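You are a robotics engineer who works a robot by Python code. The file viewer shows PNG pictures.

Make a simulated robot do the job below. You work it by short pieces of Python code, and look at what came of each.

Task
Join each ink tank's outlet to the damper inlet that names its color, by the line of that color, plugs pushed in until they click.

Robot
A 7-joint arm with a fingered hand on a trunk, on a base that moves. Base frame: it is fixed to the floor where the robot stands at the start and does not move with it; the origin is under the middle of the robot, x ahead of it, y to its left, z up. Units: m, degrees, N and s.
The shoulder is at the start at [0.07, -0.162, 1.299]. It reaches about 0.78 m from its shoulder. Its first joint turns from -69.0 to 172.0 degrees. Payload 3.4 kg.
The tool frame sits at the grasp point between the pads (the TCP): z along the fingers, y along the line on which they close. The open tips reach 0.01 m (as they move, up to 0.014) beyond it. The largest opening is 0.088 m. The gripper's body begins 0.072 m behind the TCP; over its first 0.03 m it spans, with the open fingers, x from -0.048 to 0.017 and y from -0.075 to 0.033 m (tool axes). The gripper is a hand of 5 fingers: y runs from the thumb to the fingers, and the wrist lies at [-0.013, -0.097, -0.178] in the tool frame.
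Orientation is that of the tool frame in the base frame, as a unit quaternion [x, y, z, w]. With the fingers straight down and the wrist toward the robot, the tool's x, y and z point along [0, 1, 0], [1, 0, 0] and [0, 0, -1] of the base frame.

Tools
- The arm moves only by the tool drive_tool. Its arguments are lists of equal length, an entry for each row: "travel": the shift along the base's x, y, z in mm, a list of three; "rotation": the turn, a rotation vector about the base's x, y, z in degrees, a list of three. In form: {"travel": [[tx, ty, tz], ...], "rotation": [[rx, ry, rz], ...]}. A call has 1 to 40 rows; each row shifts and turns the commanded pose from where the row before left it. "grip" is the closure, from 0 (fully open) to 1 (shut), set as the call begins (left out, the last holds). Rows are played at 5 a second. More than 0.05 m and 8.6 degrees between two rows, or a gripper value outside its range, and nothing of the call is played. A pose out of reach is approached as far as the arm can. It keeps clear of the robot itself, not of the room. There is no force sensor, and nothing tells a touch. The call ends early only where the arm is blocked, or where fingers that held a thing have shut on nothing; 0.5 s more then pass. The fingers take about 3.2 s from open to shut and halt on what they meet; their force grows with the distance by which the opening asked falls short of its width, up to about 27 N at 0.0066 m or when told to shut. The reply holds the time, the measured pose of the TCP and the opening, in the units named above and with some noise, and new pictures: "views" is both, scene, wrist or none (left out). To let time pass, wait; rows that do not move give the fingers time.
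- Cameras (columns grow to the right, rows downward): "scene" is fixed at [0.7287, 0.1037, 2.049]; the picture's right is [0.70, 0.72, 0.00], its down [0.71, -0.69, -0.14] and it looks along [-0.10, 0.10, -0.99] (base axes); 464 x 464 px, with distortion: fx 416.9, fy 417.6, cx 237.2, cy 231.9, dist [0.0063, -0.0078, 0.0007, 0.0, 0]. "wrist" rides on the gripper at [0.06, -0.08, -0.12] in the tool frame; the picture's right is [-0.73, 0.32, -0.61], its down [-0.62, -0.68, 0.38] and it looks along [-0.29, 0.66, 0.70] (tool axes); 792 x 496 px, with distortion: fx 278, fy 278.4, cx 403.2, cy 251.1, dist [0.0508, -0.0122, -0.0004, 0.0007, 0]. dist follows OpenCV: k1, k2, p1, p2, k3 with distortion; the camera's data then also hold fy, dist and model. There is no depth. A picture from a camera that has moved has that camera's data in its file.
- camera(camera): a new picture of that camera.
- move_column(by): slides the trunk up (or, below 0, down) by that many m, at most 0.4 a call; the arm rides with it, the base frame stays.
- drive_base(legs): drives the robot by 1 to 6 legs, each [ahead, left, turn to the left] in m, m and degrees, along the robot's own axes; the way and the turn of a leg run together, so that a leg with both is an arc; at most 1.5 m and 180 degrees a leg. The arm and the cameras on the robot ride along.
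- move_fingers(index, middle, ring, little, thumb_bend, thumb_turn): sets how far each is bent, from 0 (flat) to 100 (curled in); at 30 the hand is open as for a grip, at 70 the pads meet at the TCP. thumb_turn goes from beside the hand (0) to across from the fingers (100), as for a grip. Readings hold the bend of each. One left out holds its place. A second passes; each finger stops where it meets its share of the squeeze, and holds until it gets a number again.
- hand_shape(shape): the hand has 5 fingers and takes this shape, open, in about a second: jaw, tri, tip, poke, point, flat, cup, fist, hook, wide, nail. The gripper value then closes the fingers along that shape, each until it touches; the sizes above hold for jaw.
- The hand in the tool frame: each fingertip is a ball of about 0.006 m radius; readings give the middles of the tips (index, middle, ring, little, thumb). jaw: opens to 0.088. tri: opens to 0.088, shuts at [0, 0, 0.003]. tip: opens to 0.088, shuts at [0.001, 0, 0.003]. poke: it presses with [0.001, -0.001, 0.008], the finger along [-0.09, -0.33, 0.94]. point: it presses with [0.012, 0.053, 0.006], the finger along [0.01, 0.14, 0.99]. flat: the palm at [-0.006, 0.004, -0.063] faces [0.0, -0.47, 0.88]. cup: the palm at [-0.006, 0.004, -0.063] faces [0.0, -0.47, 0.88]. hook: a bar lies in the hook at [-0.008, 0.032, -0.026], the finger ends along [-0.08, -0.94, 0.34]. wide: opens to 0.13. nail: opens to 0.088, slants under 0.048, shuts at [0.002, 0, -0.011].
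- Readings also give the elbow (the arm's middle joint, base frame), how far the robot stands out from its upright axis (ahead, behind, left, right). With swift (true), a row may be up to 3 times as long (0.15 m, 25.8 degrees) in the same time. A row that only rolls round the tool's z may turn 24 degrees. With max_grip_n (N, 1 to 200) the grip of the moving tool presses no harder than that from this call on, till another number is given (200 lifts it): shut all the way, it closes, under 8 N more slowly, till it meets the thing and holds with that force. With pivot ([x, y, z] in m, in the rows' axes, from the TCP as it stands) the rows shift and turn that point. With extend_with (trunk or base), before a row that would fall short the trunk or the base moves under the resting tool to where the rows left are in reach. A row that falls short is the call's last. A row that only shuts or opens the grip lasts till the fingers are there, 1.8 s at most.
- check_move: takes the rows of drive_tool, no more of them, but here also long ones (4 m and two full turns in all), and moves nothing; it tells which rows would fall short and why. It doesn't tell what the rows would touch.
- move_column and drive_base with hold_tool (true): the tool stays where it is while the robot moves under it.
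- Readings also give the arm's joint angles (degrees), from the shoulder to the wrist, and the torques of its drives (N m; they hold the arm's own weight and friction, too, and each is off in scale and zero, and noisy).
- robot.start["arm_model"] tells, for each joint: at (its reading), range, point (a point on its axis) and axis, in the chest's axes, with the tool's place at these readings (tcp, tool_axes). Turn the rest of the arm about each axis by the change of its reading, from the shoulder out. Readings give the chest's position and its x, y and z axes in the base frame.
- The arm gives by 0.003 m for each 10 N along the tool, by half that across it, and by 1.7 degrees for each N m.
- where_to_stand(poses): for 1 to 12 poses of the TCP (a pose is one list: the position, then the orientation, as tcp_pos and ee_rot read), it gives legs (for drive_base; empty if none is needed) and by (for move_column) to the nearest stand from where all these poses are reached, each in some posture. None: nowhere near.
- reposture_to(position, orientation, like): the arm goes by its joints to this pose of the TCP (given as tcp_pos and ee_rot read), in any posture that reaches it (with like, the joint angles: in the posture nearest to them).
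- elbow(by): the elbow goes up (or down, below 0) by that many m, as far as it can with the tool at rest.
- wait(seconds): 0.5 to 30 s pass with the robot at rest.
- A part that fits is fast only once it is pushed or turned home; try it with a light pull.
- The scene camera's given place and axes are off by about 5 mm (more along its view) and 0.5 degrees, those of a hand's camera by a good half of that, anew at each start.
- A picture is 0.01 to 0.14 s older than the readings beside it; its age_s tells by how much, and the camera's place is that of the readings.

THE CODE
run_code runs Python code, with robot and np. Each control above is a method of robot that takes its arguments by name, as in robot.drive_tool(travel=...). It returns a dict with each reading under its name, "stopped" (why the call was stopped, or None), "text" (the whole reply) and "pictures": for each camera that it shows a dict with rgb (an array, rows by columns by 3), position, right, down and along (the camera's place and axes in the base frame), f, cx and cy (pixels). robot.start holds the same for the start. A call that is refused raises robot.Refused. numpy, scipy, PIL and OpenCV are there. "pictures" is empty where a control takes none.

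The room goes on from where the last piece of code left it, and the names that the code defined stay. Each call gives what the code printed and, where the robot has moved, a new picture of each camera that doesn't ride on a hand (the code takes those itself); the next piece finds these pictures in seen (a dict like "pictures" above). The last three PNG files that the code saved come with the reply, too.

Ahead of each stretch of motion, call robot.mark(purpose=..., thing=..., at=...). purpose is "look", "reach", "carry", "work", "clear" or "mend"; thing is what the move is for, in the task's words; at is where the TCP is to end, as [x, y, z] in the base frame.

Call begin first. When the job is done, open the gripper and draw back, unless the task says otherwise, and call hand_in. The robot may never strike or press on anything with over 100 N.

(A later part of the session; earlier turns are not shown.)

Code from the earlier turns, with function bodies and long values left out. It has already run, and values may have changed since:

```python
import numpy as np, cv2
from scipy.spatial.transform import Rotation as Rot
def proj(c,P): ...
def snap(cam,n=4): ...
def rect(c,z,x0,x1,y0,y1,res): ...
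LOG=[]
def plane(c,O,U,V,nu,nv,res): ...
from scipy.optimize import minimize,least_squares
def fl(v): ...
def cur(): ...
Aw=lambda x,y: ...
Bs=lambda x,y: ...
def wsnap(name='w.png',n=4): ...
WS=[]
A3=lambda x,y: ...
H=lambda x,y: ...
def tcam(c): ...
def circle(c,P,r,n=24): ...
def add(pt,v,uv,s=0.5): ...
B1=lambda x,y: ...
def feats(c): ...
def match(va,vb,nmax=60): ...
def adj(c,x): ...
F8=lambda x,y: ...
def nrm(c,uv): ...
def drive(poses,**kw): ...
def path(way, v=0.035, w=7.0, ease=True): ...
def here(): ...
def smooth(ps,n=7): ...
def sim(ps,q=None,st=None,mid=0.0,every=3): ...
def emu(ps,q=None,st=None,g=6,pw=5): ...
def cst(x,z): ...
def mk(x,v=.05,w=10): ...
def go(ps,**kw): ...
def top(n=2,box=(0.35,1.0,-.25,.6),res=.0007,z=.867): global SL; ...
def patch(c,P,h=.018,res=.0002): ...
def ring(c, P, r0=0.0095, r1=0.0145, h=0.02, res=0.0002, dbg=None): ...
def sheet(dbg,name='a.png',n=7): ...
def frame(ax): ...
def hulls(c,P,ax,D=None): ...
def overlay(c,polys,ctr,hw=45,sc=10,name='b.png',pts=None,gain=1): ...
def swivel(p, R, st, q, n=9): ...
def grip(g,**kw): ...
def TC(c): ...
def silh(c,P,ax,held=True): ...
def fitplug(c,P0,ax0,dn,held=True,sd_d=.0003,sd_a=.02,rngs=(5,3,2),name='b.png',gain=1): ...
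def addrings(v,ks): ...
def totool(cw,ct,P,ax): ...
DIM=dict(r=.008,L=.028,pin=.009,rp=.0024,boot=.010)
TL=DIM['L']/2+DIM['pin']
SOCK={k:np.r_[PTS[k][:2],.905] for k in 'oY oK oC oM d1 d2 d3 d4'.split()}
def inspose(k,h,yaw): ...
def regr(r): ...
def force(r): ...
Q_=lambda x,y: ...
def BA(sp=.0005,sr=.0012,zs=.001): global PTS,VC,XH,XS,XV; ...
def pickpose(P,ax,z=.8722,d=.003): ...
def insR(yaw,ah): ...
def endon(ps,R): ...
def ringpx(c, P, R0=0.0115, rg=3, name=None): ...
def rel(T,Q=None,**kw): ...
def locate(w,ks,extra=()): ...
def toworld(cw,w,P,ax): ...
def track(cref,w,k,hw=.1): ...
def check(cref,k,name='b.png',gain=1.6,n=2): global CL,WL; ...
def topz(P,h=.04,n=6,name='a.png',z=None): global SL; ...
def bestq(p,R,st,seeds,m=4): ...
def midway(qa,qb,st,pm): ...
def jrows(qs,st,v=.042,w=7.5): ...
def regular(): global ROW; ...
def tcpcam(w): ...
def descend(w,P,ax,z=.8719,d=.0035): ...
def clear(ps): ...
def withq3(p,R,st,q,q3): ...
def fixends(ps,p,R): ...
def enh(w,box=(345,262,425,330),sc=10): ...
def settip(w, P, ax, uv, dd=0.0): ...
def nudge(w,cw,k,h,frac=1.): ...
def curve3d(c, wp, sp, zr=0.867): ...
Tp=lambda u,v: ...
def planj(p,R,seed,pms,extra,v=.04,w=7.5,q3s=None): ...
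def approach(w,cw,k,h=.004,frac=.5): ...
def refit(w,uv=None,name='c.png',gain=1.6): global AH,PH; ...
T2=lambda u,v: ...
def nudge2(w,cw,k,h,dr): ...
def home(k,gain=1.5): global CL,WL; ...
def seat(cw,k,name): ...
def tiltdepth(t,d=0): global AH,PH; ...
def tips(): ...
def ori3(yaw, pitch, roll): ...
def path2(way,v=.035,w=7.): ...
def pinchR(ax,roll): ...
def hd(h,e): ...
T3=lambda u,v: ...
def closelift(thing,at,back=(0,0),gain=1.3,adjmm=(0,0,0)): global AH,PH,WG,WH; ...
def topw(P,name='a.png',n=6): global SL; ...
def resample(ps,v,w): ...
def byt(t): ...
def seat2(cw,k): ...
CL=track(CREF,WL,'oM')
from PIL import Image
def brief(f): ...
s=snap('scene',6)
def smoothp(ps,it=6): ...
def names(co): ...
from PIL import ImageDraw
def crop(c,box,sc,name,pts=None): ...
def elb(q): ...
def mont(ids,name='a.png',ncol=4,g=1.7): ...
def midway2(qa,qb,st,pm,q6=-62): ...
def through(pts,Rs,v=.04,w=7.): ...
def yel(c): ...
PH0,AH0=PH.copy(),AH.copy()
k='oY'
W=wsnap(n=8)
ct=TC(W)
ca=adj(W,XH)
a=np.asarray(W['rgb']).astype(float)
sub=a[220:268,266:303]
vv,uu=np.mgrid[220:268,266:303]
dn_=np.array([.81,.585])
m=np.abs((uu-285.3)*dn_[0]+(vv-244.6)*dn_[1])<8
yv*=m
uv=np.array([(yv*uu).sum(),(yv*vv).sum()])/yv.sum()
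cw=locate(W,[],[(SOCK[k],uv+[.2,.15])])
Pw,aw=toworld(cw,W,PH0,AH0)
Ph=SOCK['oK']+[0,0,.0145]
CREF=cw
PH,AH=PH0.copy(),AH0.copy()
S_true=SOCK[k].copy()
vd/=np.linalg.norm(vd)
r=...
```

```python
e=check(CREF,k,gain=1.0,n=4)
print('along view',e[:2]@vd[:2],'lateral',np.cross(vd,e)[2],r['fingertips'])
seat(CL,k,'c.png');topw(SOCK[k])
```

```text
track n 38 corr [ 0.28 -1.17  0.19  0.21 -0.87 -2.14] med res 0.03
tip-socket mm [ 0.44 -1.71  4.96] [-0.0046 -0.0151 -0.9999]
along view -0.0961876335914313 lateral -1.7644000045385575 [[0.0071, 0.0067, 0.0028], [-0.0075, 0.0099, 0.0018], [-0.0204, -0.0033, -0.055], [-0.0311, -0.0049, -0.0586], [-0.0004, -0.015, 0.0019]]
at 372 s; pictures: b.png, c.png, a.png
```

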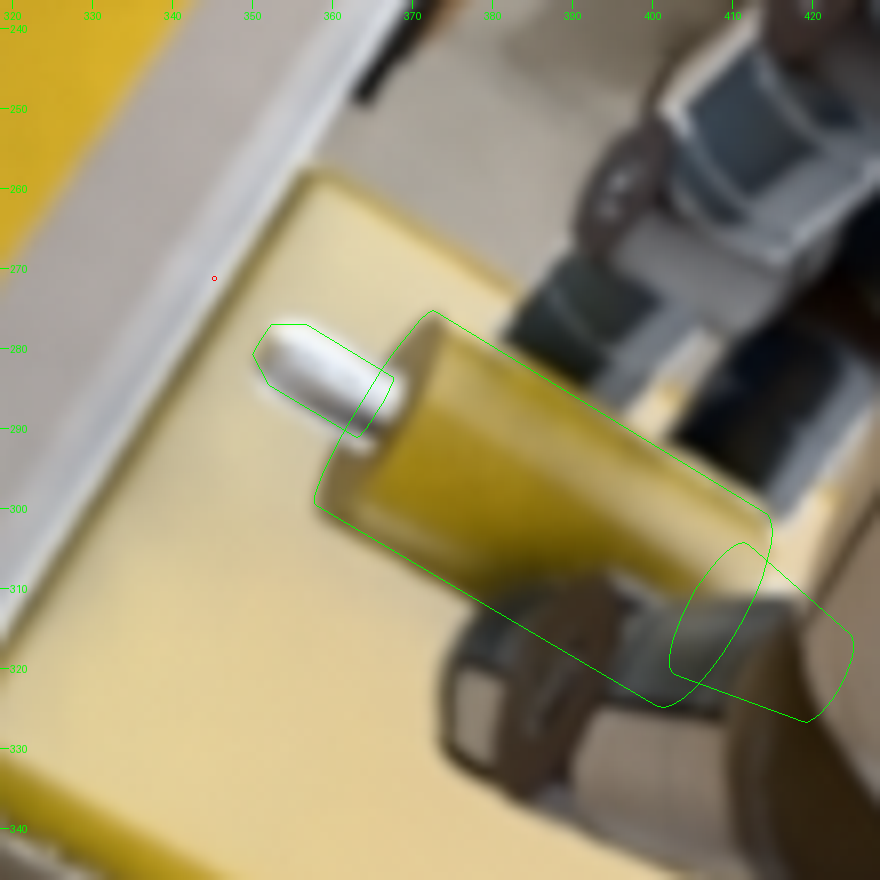

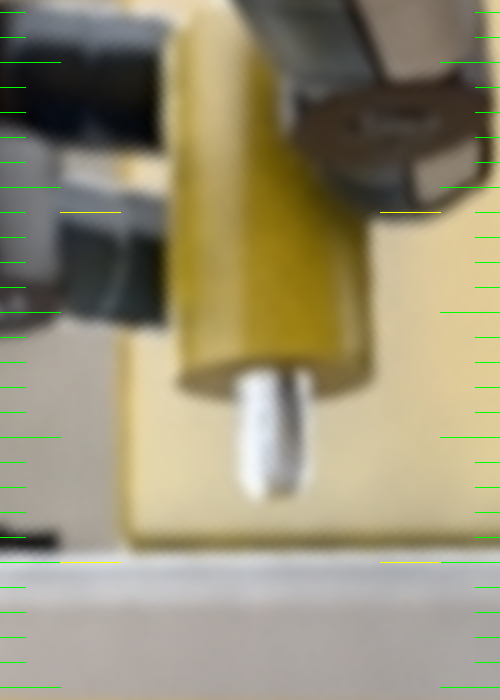

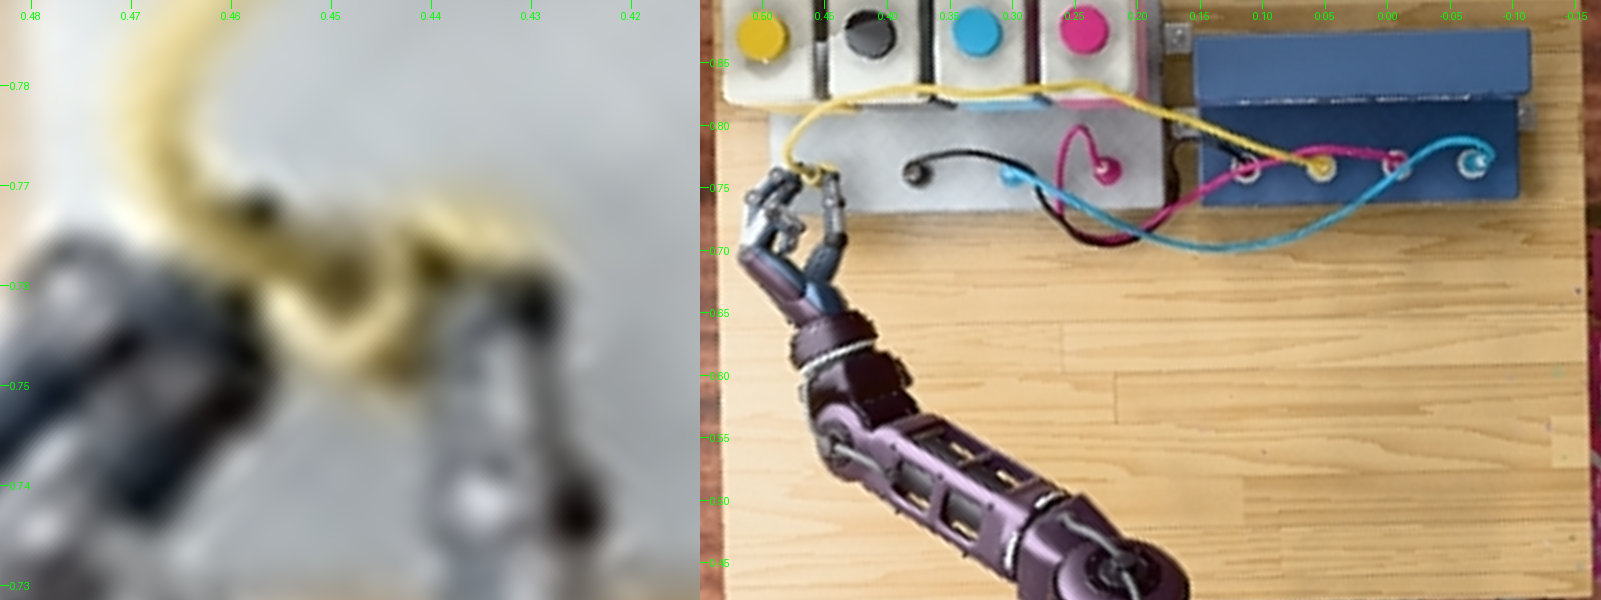

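```python
robot.mark(purpose='work',thing='yellow line plug into the yellow tank outlet',at=fl(cur()[0]+[-.001,.0015,-.018]))
r=rel([[-1.35,1.55,-1.5],[0,0,-2.5],[0,0,-2.2],[0,0,-1.6]])
e=check(CREF,k,n=3,gain=1.0)
print('along view',e[:2]@vd[:2],'lateral',np.cross(vd,e)[2],r['fingertips'])
seat(CL,k,'c.png');topw(SOCK[k])
```

```text
{'stopped': None, 'time_s': 373.4, 'tcp_pos': [0.7539, 0.452, 0.9308], 'finger_gap': 0.0119, 'joint angles': [20.0, 21.6, -22.9, 45.2, -80.0, -43.8, 40.7], 'elbow': [0.4621, 0.2041, 1.1241], 'chest position': [0.1414, 0.136, 1.3867]}
F [0.8 0.6 3.9]
track n 39 corr [ 0.35  1.13 -0.32  1.89 -0.59 -1.8 ] med res 0.04
tip-socket mm [-0.86  0.6  -1.24] [-0.0035 -0.0147 -0.9999]
along view -0.6396599649571703 lateral 0.828344253230116 [[0.0071, 0.0067, 0.0028], [-0.0075, 0.0099, 0.0018], [-0.0204, -0.0033, -0.055], [-0.0311, -0.0049, -0.0586], [-0.0014, -0.0142, 0.0015]]
at 373 s; pictures: scene, b.png, c.png, a.png
```

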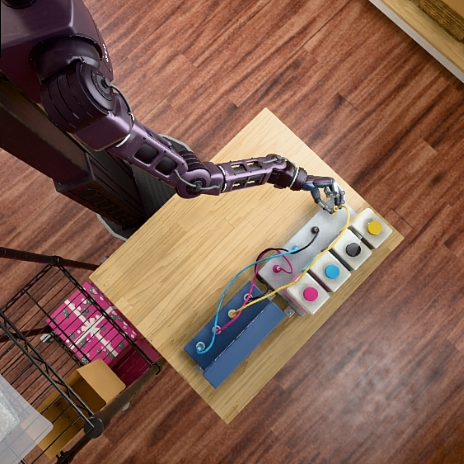

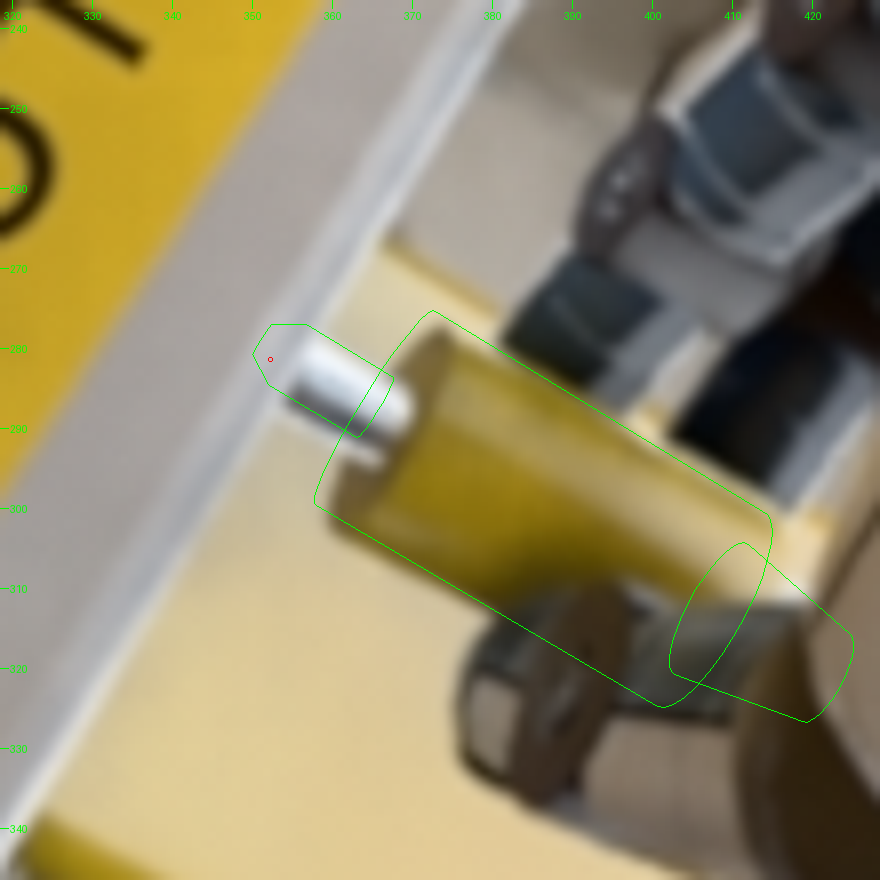

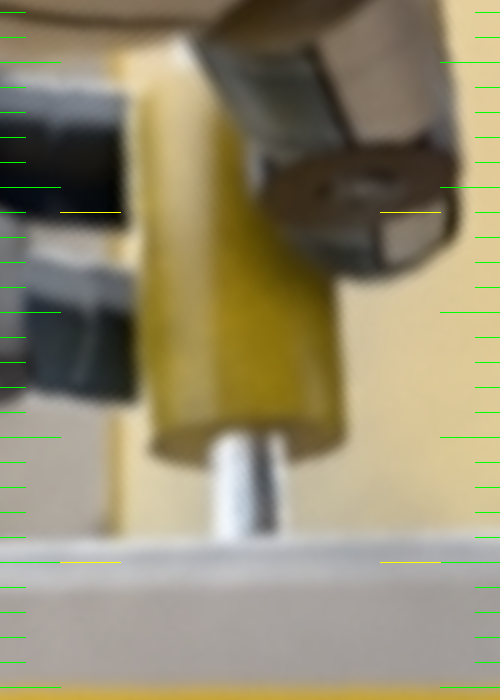

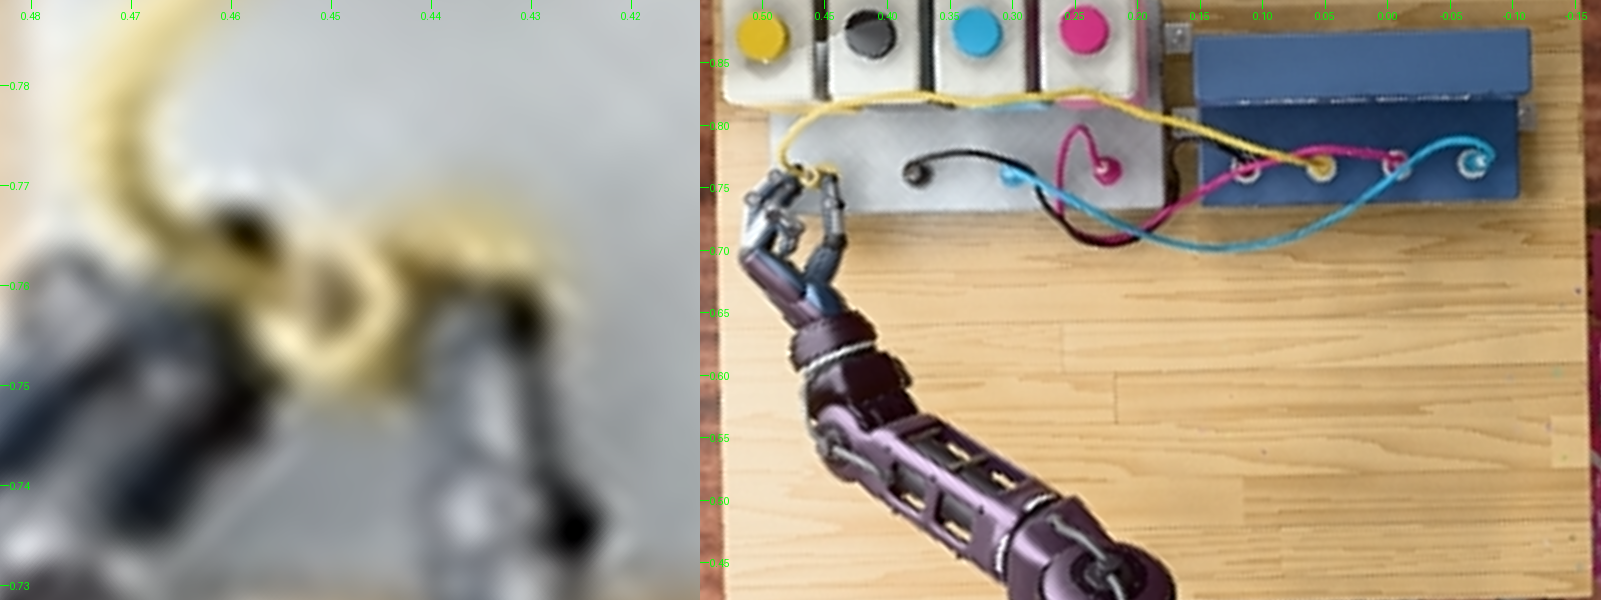

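```python
ims=[]
seat(CL,k,'c.png');ims.append(np.array(Image.open('c.png'))[:,60:440])
c21=track(CREF,WS[21],'oK')
for i,kk in((23,'oK'),(25,'oK'),(101,'oC'),(102,'oC'),(81,'oC')):
    c2=track(c21,WS[i],kk);seat(c2,kk,'c.png');ims.append(np.array(Image.open('c.png'))[:,60:440])
Image.fromarray(np.hstack(ims)).save('c.png')
for e_ in LOG:
    if e_['time_s'] in(107.7,109.5,268.1,268.8,216.9):print(e_['time_s'],force(e_).round(1))
```

```text
track n 36 corr [-0.53  0.47 -0.59 -0.53  0.05  0.37] med res 0.05
track n 58 corr [ 1.68  1.11 -0.07  1.83  0.19  0.98] med res 0.03
track n 58 corr [ 0.38  0.21 -0.83  1.12  0.59  0.19] med res 0.03
track n 43 corr [ 0.2   1.27 -2.23  1.05 -0.58 -2.66] med res 0.03
track n 43 corr [-0.42 -0.09  0.54  0.82  0.03 -1.47] med res 0.04
track n 43 corr [-0.1  -0.01 -0.07  0.82 -0.12 -1.66] med res 0.05
Traceback (most recent call last):
  File "code241", line 8, in <module>
    if e_['time_s'] in(107.7,109.5,268.1,268.8,216.9):print(e_['time_s'],force(e_).round(1))
                                                                         ^^^^^^^^^^^^^^^
AttributeError: 'tuple' object has no attribute 'round'. Did you mean: 'count'?
at 373 s; pictures: none, as the robot has not moved
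```

View /tmp/c.png

```text
The path /tmp/c.png does not exist. Please provide a valid path.
```

```python
Image.fromarray(np.hstack(ims)).save('c.png')
for e_ in LOG:
    if e_['time_s'] in(107.7,109.5,268.1,268.8,216.9):print(e_['time_s'],force(e_)[0].round(1))
```

```text
107.7 [-1.3 -0.5  0.1 -1.2  0.6  0.3  0.1]
109.5 [-4.4 -1.4 -0.  -2.1  1.5  0.8  0.2]
216.9 [-4.2 -2.  -0.2 -2.5  1.4  0.3  0.2]
268.1 [-0.7 -1.2 -0.6 -1.1  0.6  0.4  0.2]
268.8 [-2.2 -2.4 -1.2 -1.9  1.1  0.7  0.2]
at 373 s; pictures: none, as the robot has not moved
```

```python
Image.fromarray(np.hstack(ims)).resize((1710,525)).save('cmp.png')
for e_ in LOG:
    if e_['time_s'] in(107.7,109.5,268.1,268.8,216.9):print(e_['time_s'],force(e_)[1].round(1))
```

```text
107.7 [-1.1  0.6  3.9]
109.5 [0.1 1.6 8.8]
216.9 [-0.2  2.8  8.2]
268.1 [-1.5  0.1  4.3]
268.8 [-0.5  0.8  7.3]
at 373 s; pictures: cmp.png
```

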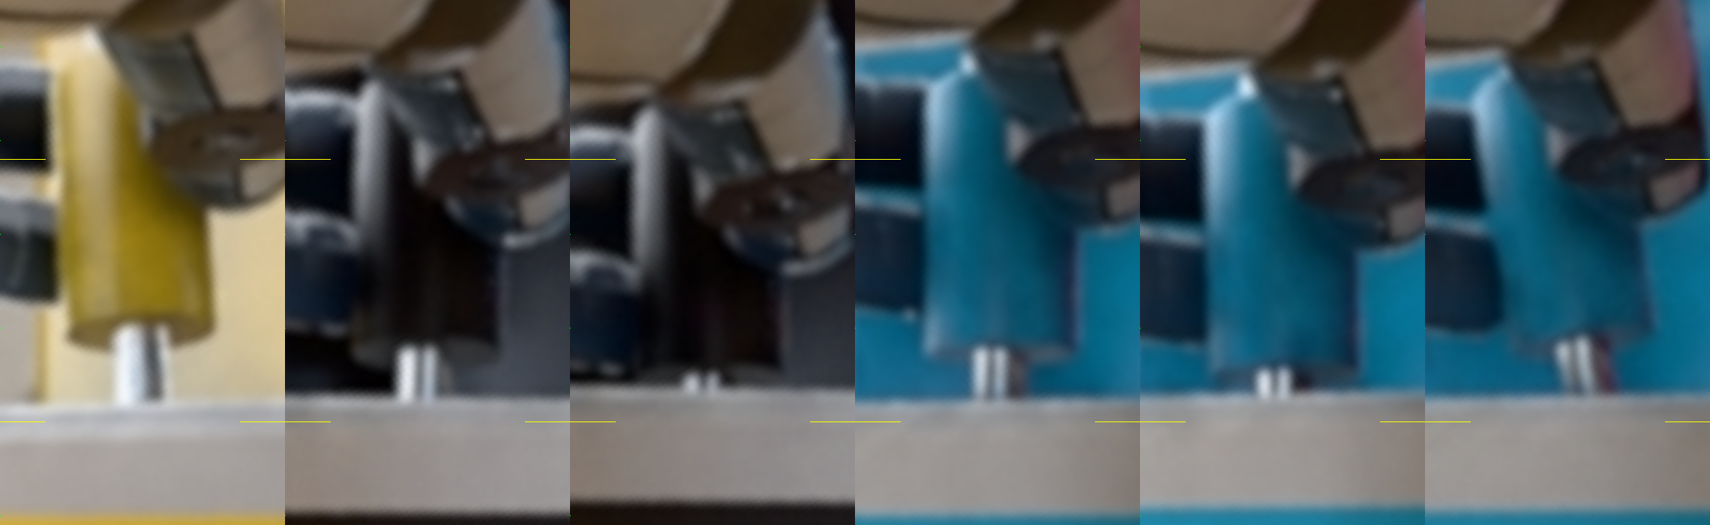

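```python
print(brief(topw)[:900]);print(brief(rect)[:600]);print(brief(plane)[:500])
s_now=snap('scene',12)
def rz(c,ctr,z,hw=.018,res=.00005):
    n=int(2*hw/res)
    im=plane(adj(c,XS),np.array([ctr[0]+hw,ctr[1]+hw,z]),np.array([0,-1.,0]),np.array([-1.,0,0]),n,n,res).convert('RGB')
    d=ImageDraw.Draw(im)
    for j in range(-16,17,2):
        q=n/2+j*.001/res;d.line([(0,q),(20 if j%4==0 else 10,q)],fill=(0,160,0));d.line([(q,0),(q,20 if j%4==0 else 10)],fill=(0,160,0))
        if j%4==0:d.text((22,q-5),str(-j),fill=(0,100,0));d.text((q-4,22),str(-j),fill=(0,100,0))
    return im
A_=rz(s,SOCK[k],.9055);B_=rz(s_now,SOCK[k],.9435);
for im,rr in((A_,.011),(B_,.0077)):
    d=ImageDraw.Draw(im);q=rr/.00005;d.ellipse([360-q,360-q,360+q,360+q],outline=(255,0,0));d.ellipse([357,357,363,363],outline=(255,0,0))
Image.fromarray(np.hstack([np.array(A_),np.array(B_)])).save('a.png')
print(DIM,TL)
W5_=WS[-2];ct=TC(W5_)
ims=[]
for tilt in(0,4,7):
    Q=Rot.from_rotvec([0,np.radians(tilt),0]).as_matrix();a_=Q@AH0;f0=PH0+.0135*AH0
    e1=np.cross(a_,[0,1,0]);e1/=np.linalg.norm(e1);e2=np.cross(a_,e1)
    ring=[proj(ct,f0+DIM['R' if 'R' in DIM else 'r']*(np.cos(t)*e1+np.sin(t)*e2)) for t in np.linspace(0,2*np.pi,50)]
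    overlay(ct,[ring],np.array([366,288]),20,15,'b.png');ims.append(np.array(Image.open('b.png')))
Image.fromarray(np.hstack(ims)).save('b.png')
```

```text
adj + NULL snap + NULL 'scene' n call2 XS call2 =>SL; rect + NULL SL 0.94 P 0 [] 0.03 - P 0 [] 0.03 + P 1 [] 0.035 - P 1 [] 0.035 + 0.0001 call7 =>a; rect + NULL SL 0.9 0.42 0.9 -0.17 0.55 0.0008 call7 =>b; min + NULL a size 1 [] b size 1 [] call2 =>hh; Image fromarray + NULL|self np hstack + NULL|self np array + NULL|self a call1 None hh binary_sli np array + NULL|self b call1 None hh binary_sli build_list2 call1 call1 save + NULL|self name call1 pop_top return_con
np arange + NULL|self x1, x0 res unary_nega call3 =>xs; np arange + NULL|self y1, y0 res unary_nega call3 =>ys; np meshgrid + NULL|self xs, ys 'ij' ('indexing',) call_kw unpack_seq =>X, Y; np stack + NULL|self X ravel + NULL|self call0 Y ravel + NULL|self call0 np full + NULL|self X size z call2 build_list3 1 call2 =>P; proj + NULL c, P call2 reshape + NULL|self len + NULL xs call1 len + NULL ys call1 2 call3 astype + NULL|self np float32 call1 =>uv; Image fromarray + NULL|self cv2 remap + NULL|self c 'rgb' [] uv (Ellipsis, 0) [] uv (Ellipsis, 1) [] cv2 INTER_CUBIC call4 call1 =>im; ImageDraw 
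map + NULL np array O, U V build_tupl3 call2 unpack_seq =>O, U; =>V; np meshgrid + NULL|self np arange + NULL|self nv call1 np arange + NULL|self nu call1 'ij' ('indexing',) call_kw unpack_seq =>vv, uu; O, res uu ravel + NULL|self call0 None None build_slic2 None build_tupl2 [] U * vv ravel + NULL|self call0 None None build_slic2 None build_tupl2 [] V * + * + =>P; proj + NULL c, P call2 reshape + NULL|self nv, nu 2 call3 astype + NULL|self np float32 call1 =>uv; Image fromarray + NULL|self cv2 r
{'r': 0.0077, 'L': 0.028, 'pin': 0.009, 'rp': 0.0024, 'boot': 0.01} 0.023
at 373 s; pictures: a.png, b.png
```

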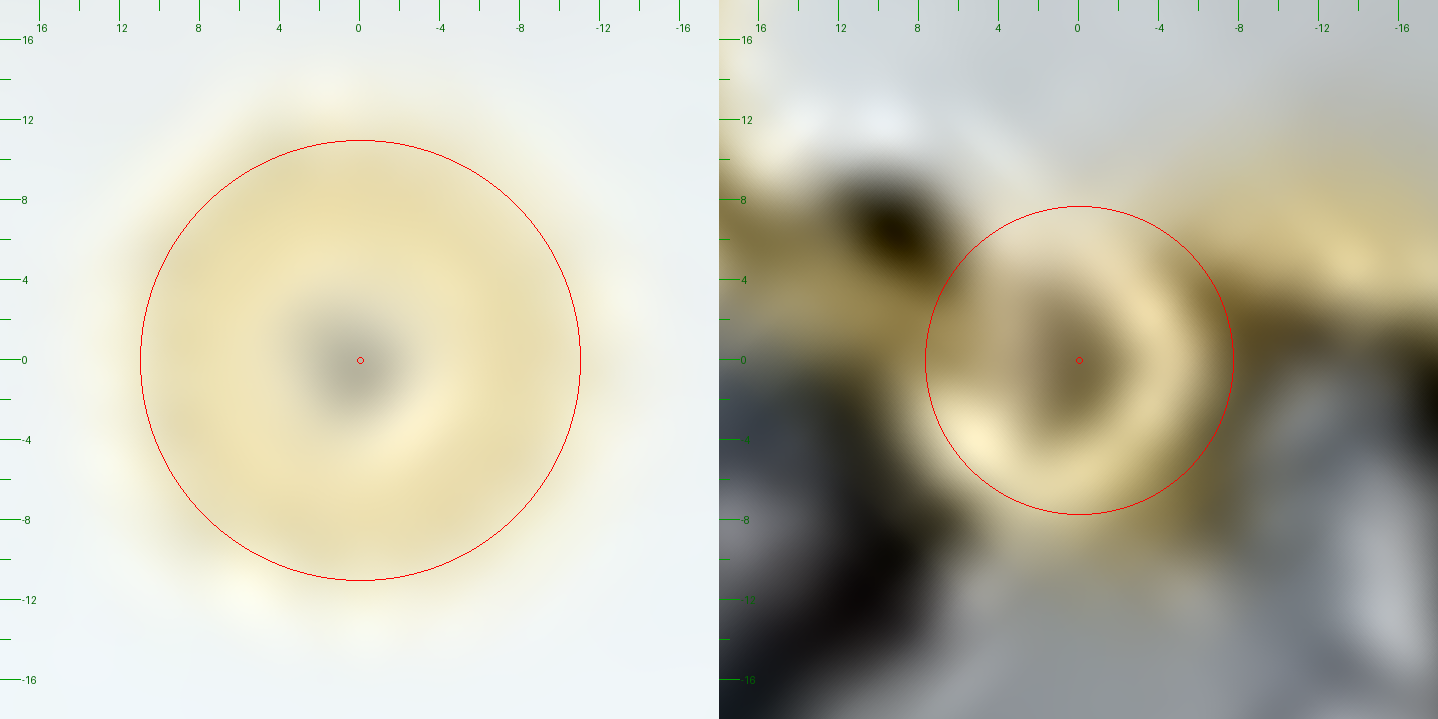

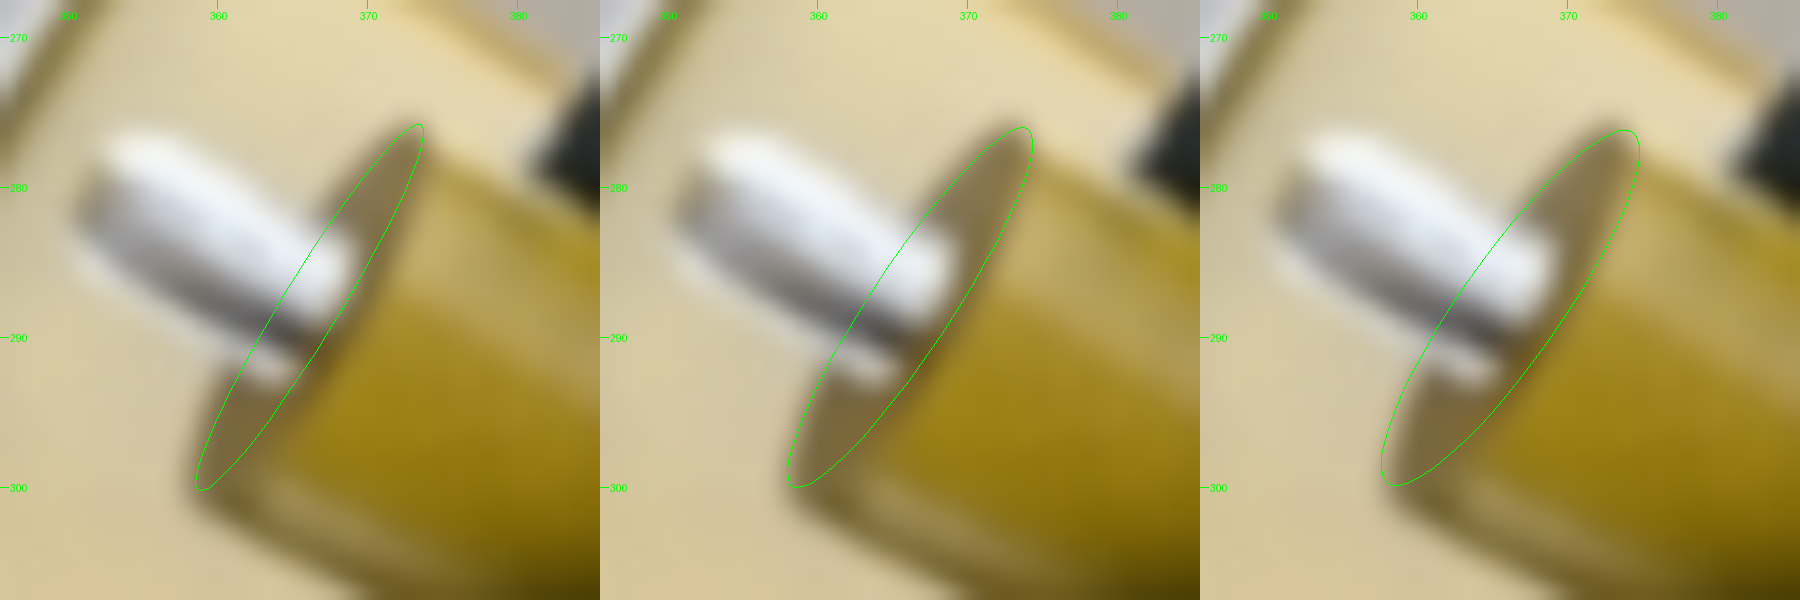

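```python
for i in range(len(WS)-10,len(WS)):print(i,tcpcam(WS[i]).round(4))
def face(x,ctr,tilts=(0,6),g=1.0):
    ct=TC(x)
    f0=PH0+.0135*AH0
    sft=least_squares(lambda s:proj(ct,f0+s[0]*AH0+[0,s[1],0])-ctr,[0,0]).x;f0=f0+sft[0]*AH0+[0,sft[1],0]
    vdir=f0-ct['position'];lat=np.cross(vdir,AH0);lat/=np.linalg.norm(lat)
    res=.00005;im=plane(ct,f0-.011*lat-.006*AH0,lat,AH0,440,240,res)
    a=np.array(im).astype(float);lo,hi=np.percentile(a,1,axis=(0,1)),np.percentile(a,85,axis=(0,1));a=np.clip((a-lo)/(hi-lo),0,1.1)*230
    im=Image.fromarray(a.astype(np.uint8));d=ImageDraw.Draw(im)
    el=np.degrees(np.arcsin(-vdir@AH0/np.linalg.norm(vdir)))
    for t,col in zip(tilts,((0,255,0),(255,0,0))):
        q=abs(.0077*np.sin(np.radians(el+t))/res);d.ellipse([220-154,120-q,220+154,120+q],outline=col)
    return np.array(im)
n=len(WS)
cases=[(n-7,(366,284)),(n-5,(365.7,288)),(n-2,(366.3,288.3)),(n-1,(367.5,290)),(100,(366.5,285)),(113,(364.7,289.5)),(22,(368,284)),(145,(365.5,286))]
tl=[face(WS[i],np.array(c_)) for i,c_ in cases]
Image.fromarray(np.vstack([np.hstack(tl[:4]),np.hstack(tl[4:])])).save('b.png')
```

```text
155 [ 0.768  -0.0642  0.9281]
156 [ 0.7039 -0.0523  0.956 ]
157 [0.4708 0.386  0.8979]
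158 [0.4723 0.3828 0.8711]
159 [0.4704 0.3838 0.8711]
160 [0.4872 0.383  0.8982]
161 [0.4872 0.383  0.8982]
162 [0.7546 0.4528 0.9698]
163 [0.7574 0.4488 0.938 ]
164 [0.7557 0.4533 0.9305]
at 373 s; pictures: b.png
```

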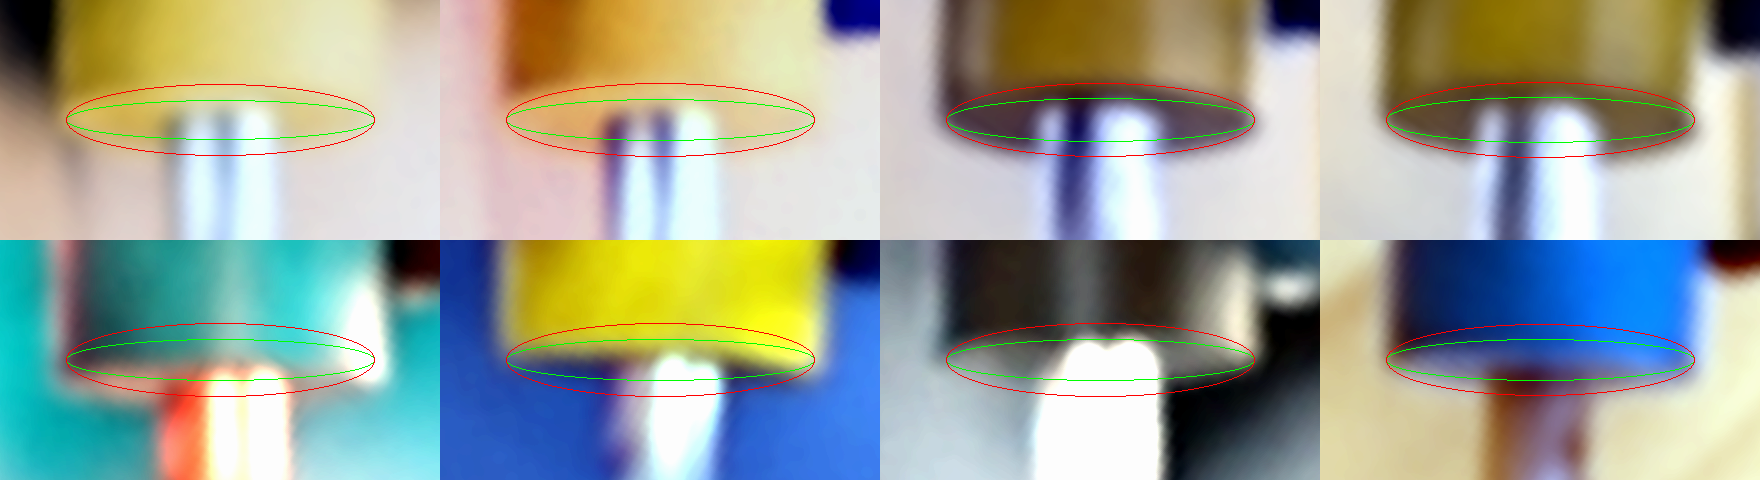

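```python
left=np.array([-vd[1],vd[0],0])
d=2.2*vd-.6*left
robot.mark(purpose='mend',thing='yellow plug stood on the rim of the yellow tank outlet',at=fl(cur()[0]+d/1000+[0,0,-.003]))
r=rel([[0,0,3.6],[d[0],d[1],.6]],[[0,0,0],[0,-1.,0]])
e=check(CREF,k,n=3,gain=1.0)
print('along view',e[:2]@vd[:2],'lateral',np.cross(vd,e)[2],r['fingertips'],CL['position'])
seat(CL,k,'c.png')
```

```text
{'stopped': None, 'time_s': 374.9, 'tcp_pos': [0.7582, 0.4503, 0.9321], 'finger_gap': 0.0113, 'joint angles': [19.9, 21.9, -23.2, 45.3, -80.8, -44.3, 41.6], 'elbow': [0.4626, 0.205, 1.1211], 'chest position': [0.1419, 0.1348, 1.3879]}
F [-2.2 -0.8  0.2]
track n 39 corr [ 1.09 -1.05 -0.43  0.59 -0.75 -1.55] med res 0.03
tip-socket mm [1.09 0.77 1.62] [ 0.0108 -0.0082 -0.9999]
along view 1.2748939887047648 lateral 0.4030697416533036 [[0.0071, 0.0067, 0.0028], [-0.0075, 0.0099, 0.0018], [-0.0204, -0.0033, -0.055], [-0.0311, -0.0049, -0.0586], [-0.0007, -0.0154, 0.0018]] [0.6129 0.3997 0.8941]
at 375 s; pictures: scene, b.png, c.png
```

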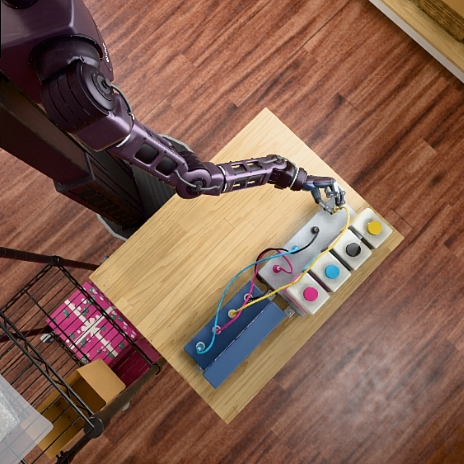

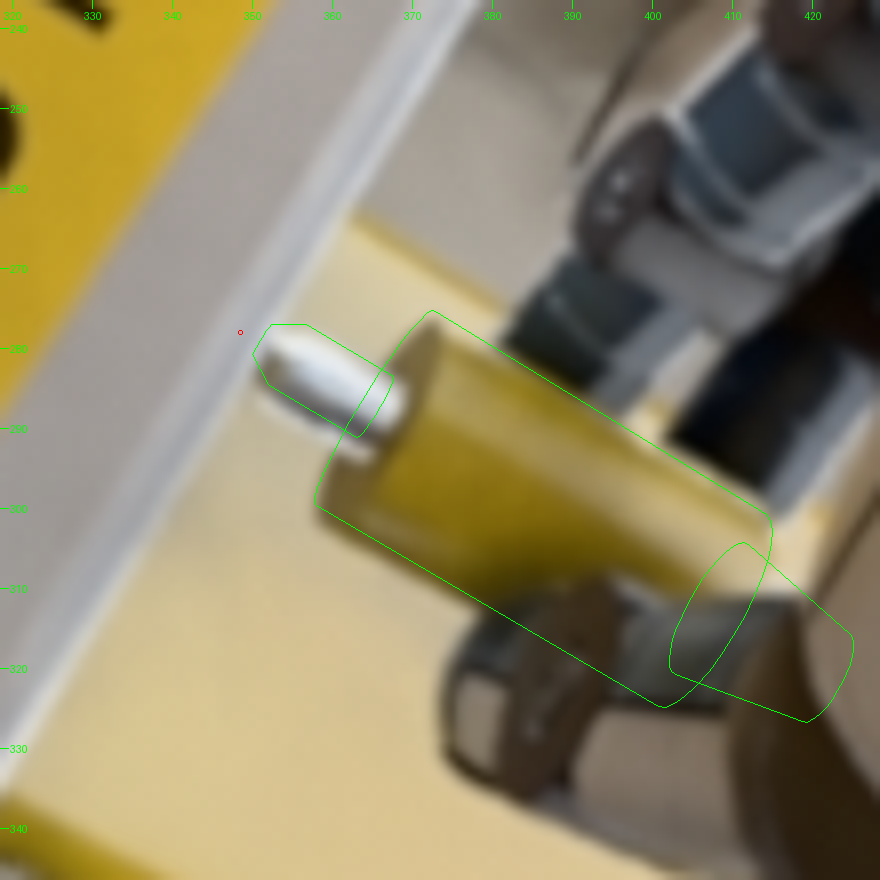

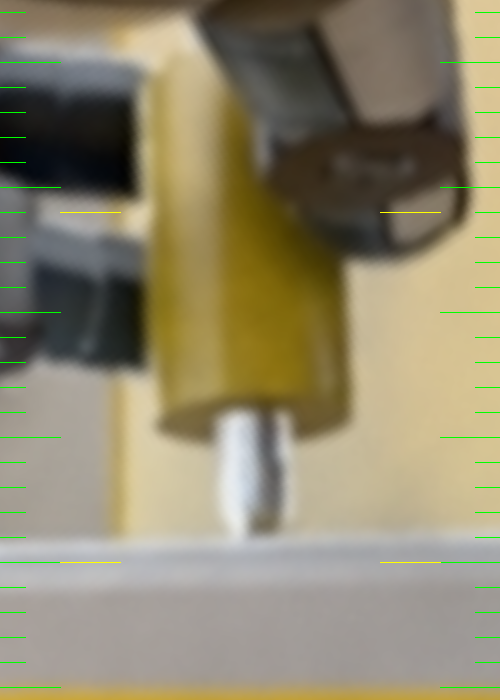

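```python
robot.mark(purpose='work',thing='yellow line plug into the yellow tank outlet',at=fl(cur()[0]+[0,0,-.013]))
d=.7*vd+.3*left
r=rel([[d[0],d[1],-.8],[0,0,-2.4],[0,0,-2.0]])
e=check(CREF,k,n=3,gain=1.0)
print('along view',e[:2]@vd[:2],'lateral',np.cross(vd,e)[2],r['fingertips'],CL['position'])
seat(CL,k,'c.png')
```

```text
{'stopped': None, 'time_s': 375.7, 'tcp_pos': [0.7587, 0.4532, 0.9295], 'finger_gap': 0.0112, 'joint angles': [21.3, 21.4, -24.4, 42.0, -82.6, -44.5, 44.6], 'elbow': [0.4644, 0.2094, 1.1239], 'chest position': [0.1414, 0.135, 1.388]}
F [0.3 0.8 3.7]
track n 38 corr [-0.52  0.02  0.16  0.4  -0.33 -1.17] med res 0.03
tip-socket mm [ 2.34  1.72 -2.73] [ 0.0154 -0.0078 -0.9999]
along view 2.749405844144823 lateral 0.9252168404372162 [[0.0068, 0.008, 0.0029], [-0.0075, 0.0099, 0.0018], [-0.0204, -0.0033, -0.055], [-0.0311, -0.0049, -0.0586], [-0.0007, -0.0154, 0.0018]] [0.6143 0.4004 0.8891]
at 376 s; pictures: scene, b.png, c.png
```

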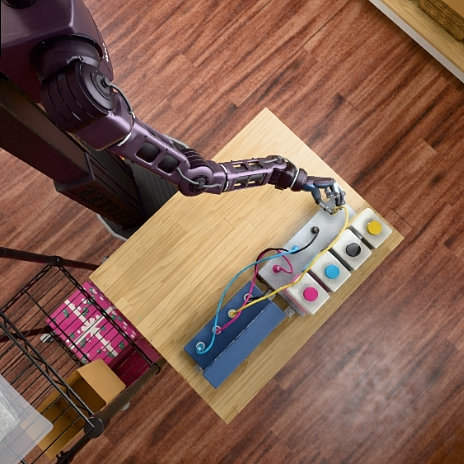

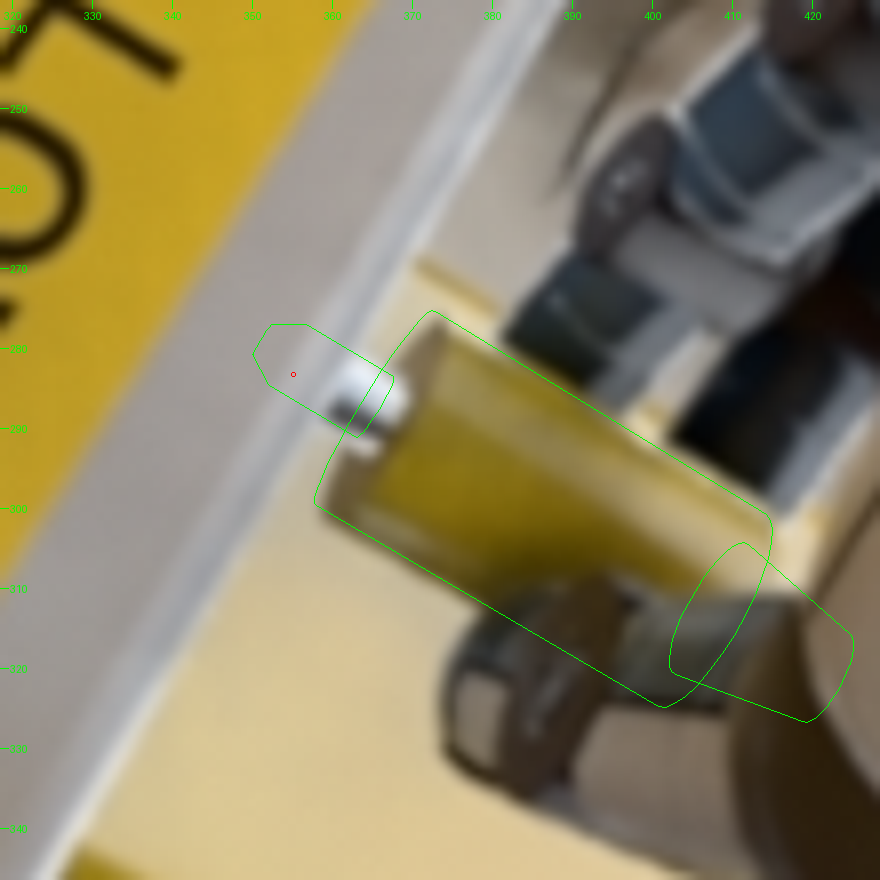

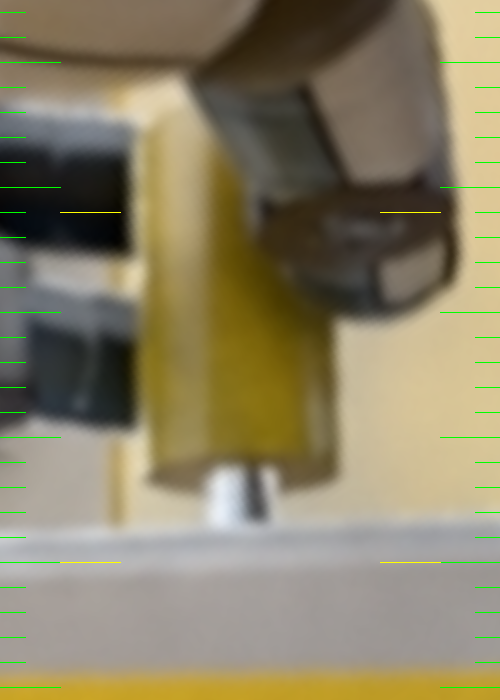

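```python
d=-1.6*vd-.7*left
r=rel([[d[0]*.4,d[1]*.4,-2.6],[d[0]*.35,d[1]*.35,-2.6],[d[0]*.25,d[1]*.25,-2.6]])
home(k,1.0)
seat(CL,k,'c.png')
```

```text
{'stopped': None, 'time_s': 376.8, 'tcp_pos': [0.7551, 0.4522, 0.924], 'finger_gap': 0.0111, 'joint angles': [22.4, 20.7, -25.7, 38.5, -84.6, -45.2, 48.2], 'elbow': [0.462, 0.2195, 1.1253], 'chest position': [0.1409, 0.1357, 1.3867]}
F [1.2 2.6 8.9]
track n 38 corr [-0.42  0.47  0.01  0.65  0.09 -0.5 ] med res 0.02
cam [0.6123 0.3999 0.8826] tcp [0.7562 0.4526 0.9242] hand depth [ 0.2  1.3 -8.6] [[0.0068, 0.008, 0.0029], [-0.0096, 0.0087, 0.0026], [-0.0204, -0.0033, -0.055], [-0.0311, -0.0049, -0.0586], [-0.0029, -0.0143, 0.0017]]
at 377 s; pictures: scene, b.png, c.png
```

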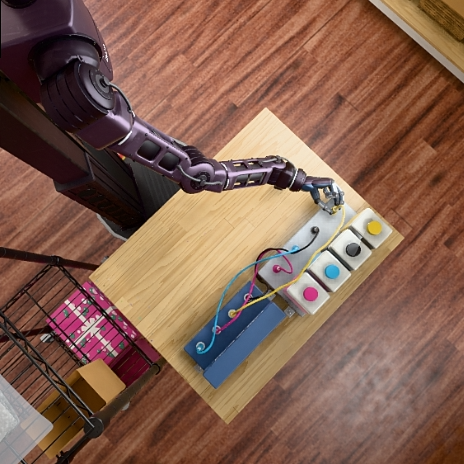

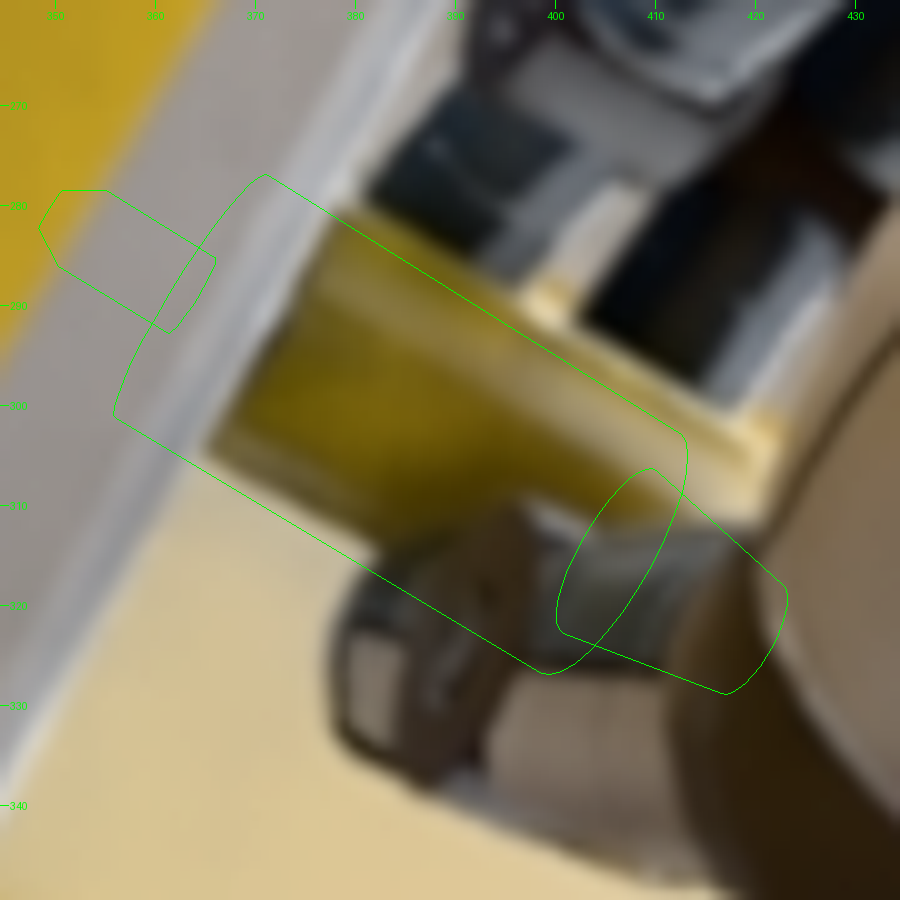

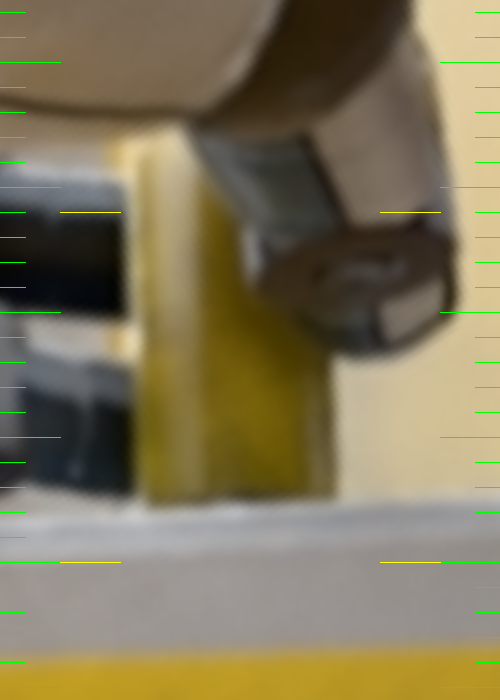

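```python
d=-1.1*left
r=rel([[d[0]*.6,d[1]*.6,-3],[d[0]*.4,d[1]*.4,-3]],[[-.2,.6,0],[-.2,.6,0]])
home(k,1.0)
seat(CL,k,'c.png')
```

```text
{'stopped': None, 'time_s': 377.8, 'tcp_pos': [0.7562, 0.4521, 0.9181], 'finger_gap': 0.0116, 'joint angles': [23.0, 20.5, -25.8, 37.1, -84.4, -44.1, 48.6], 'elbow': [0.4591, 0.2207, 1.1265], 'chest position': [0.1406, 0.1356, 1.3867]}
F [ 2.7  3.8 11.1]
track n 38 corr [-0.16 -0.18 -0.03  0.46  0.03 -0.66] med res 0.03
cam [0.6128 0.3993 0.8809] tcp [0.7573 0.4527 0.9195] hand depth [  0.8   1.1 -13.3] [[0.0068, 0.008, 0.0029], [-0.0073, 0.009, 0.0017], [-0.0204, -0.0033, -0.055], [-0.0311, -0.0049, -0.0586], [-0.003, -0.0136, 0.0017]]
at 378 s; pictures: scene, b.png, c.png
```

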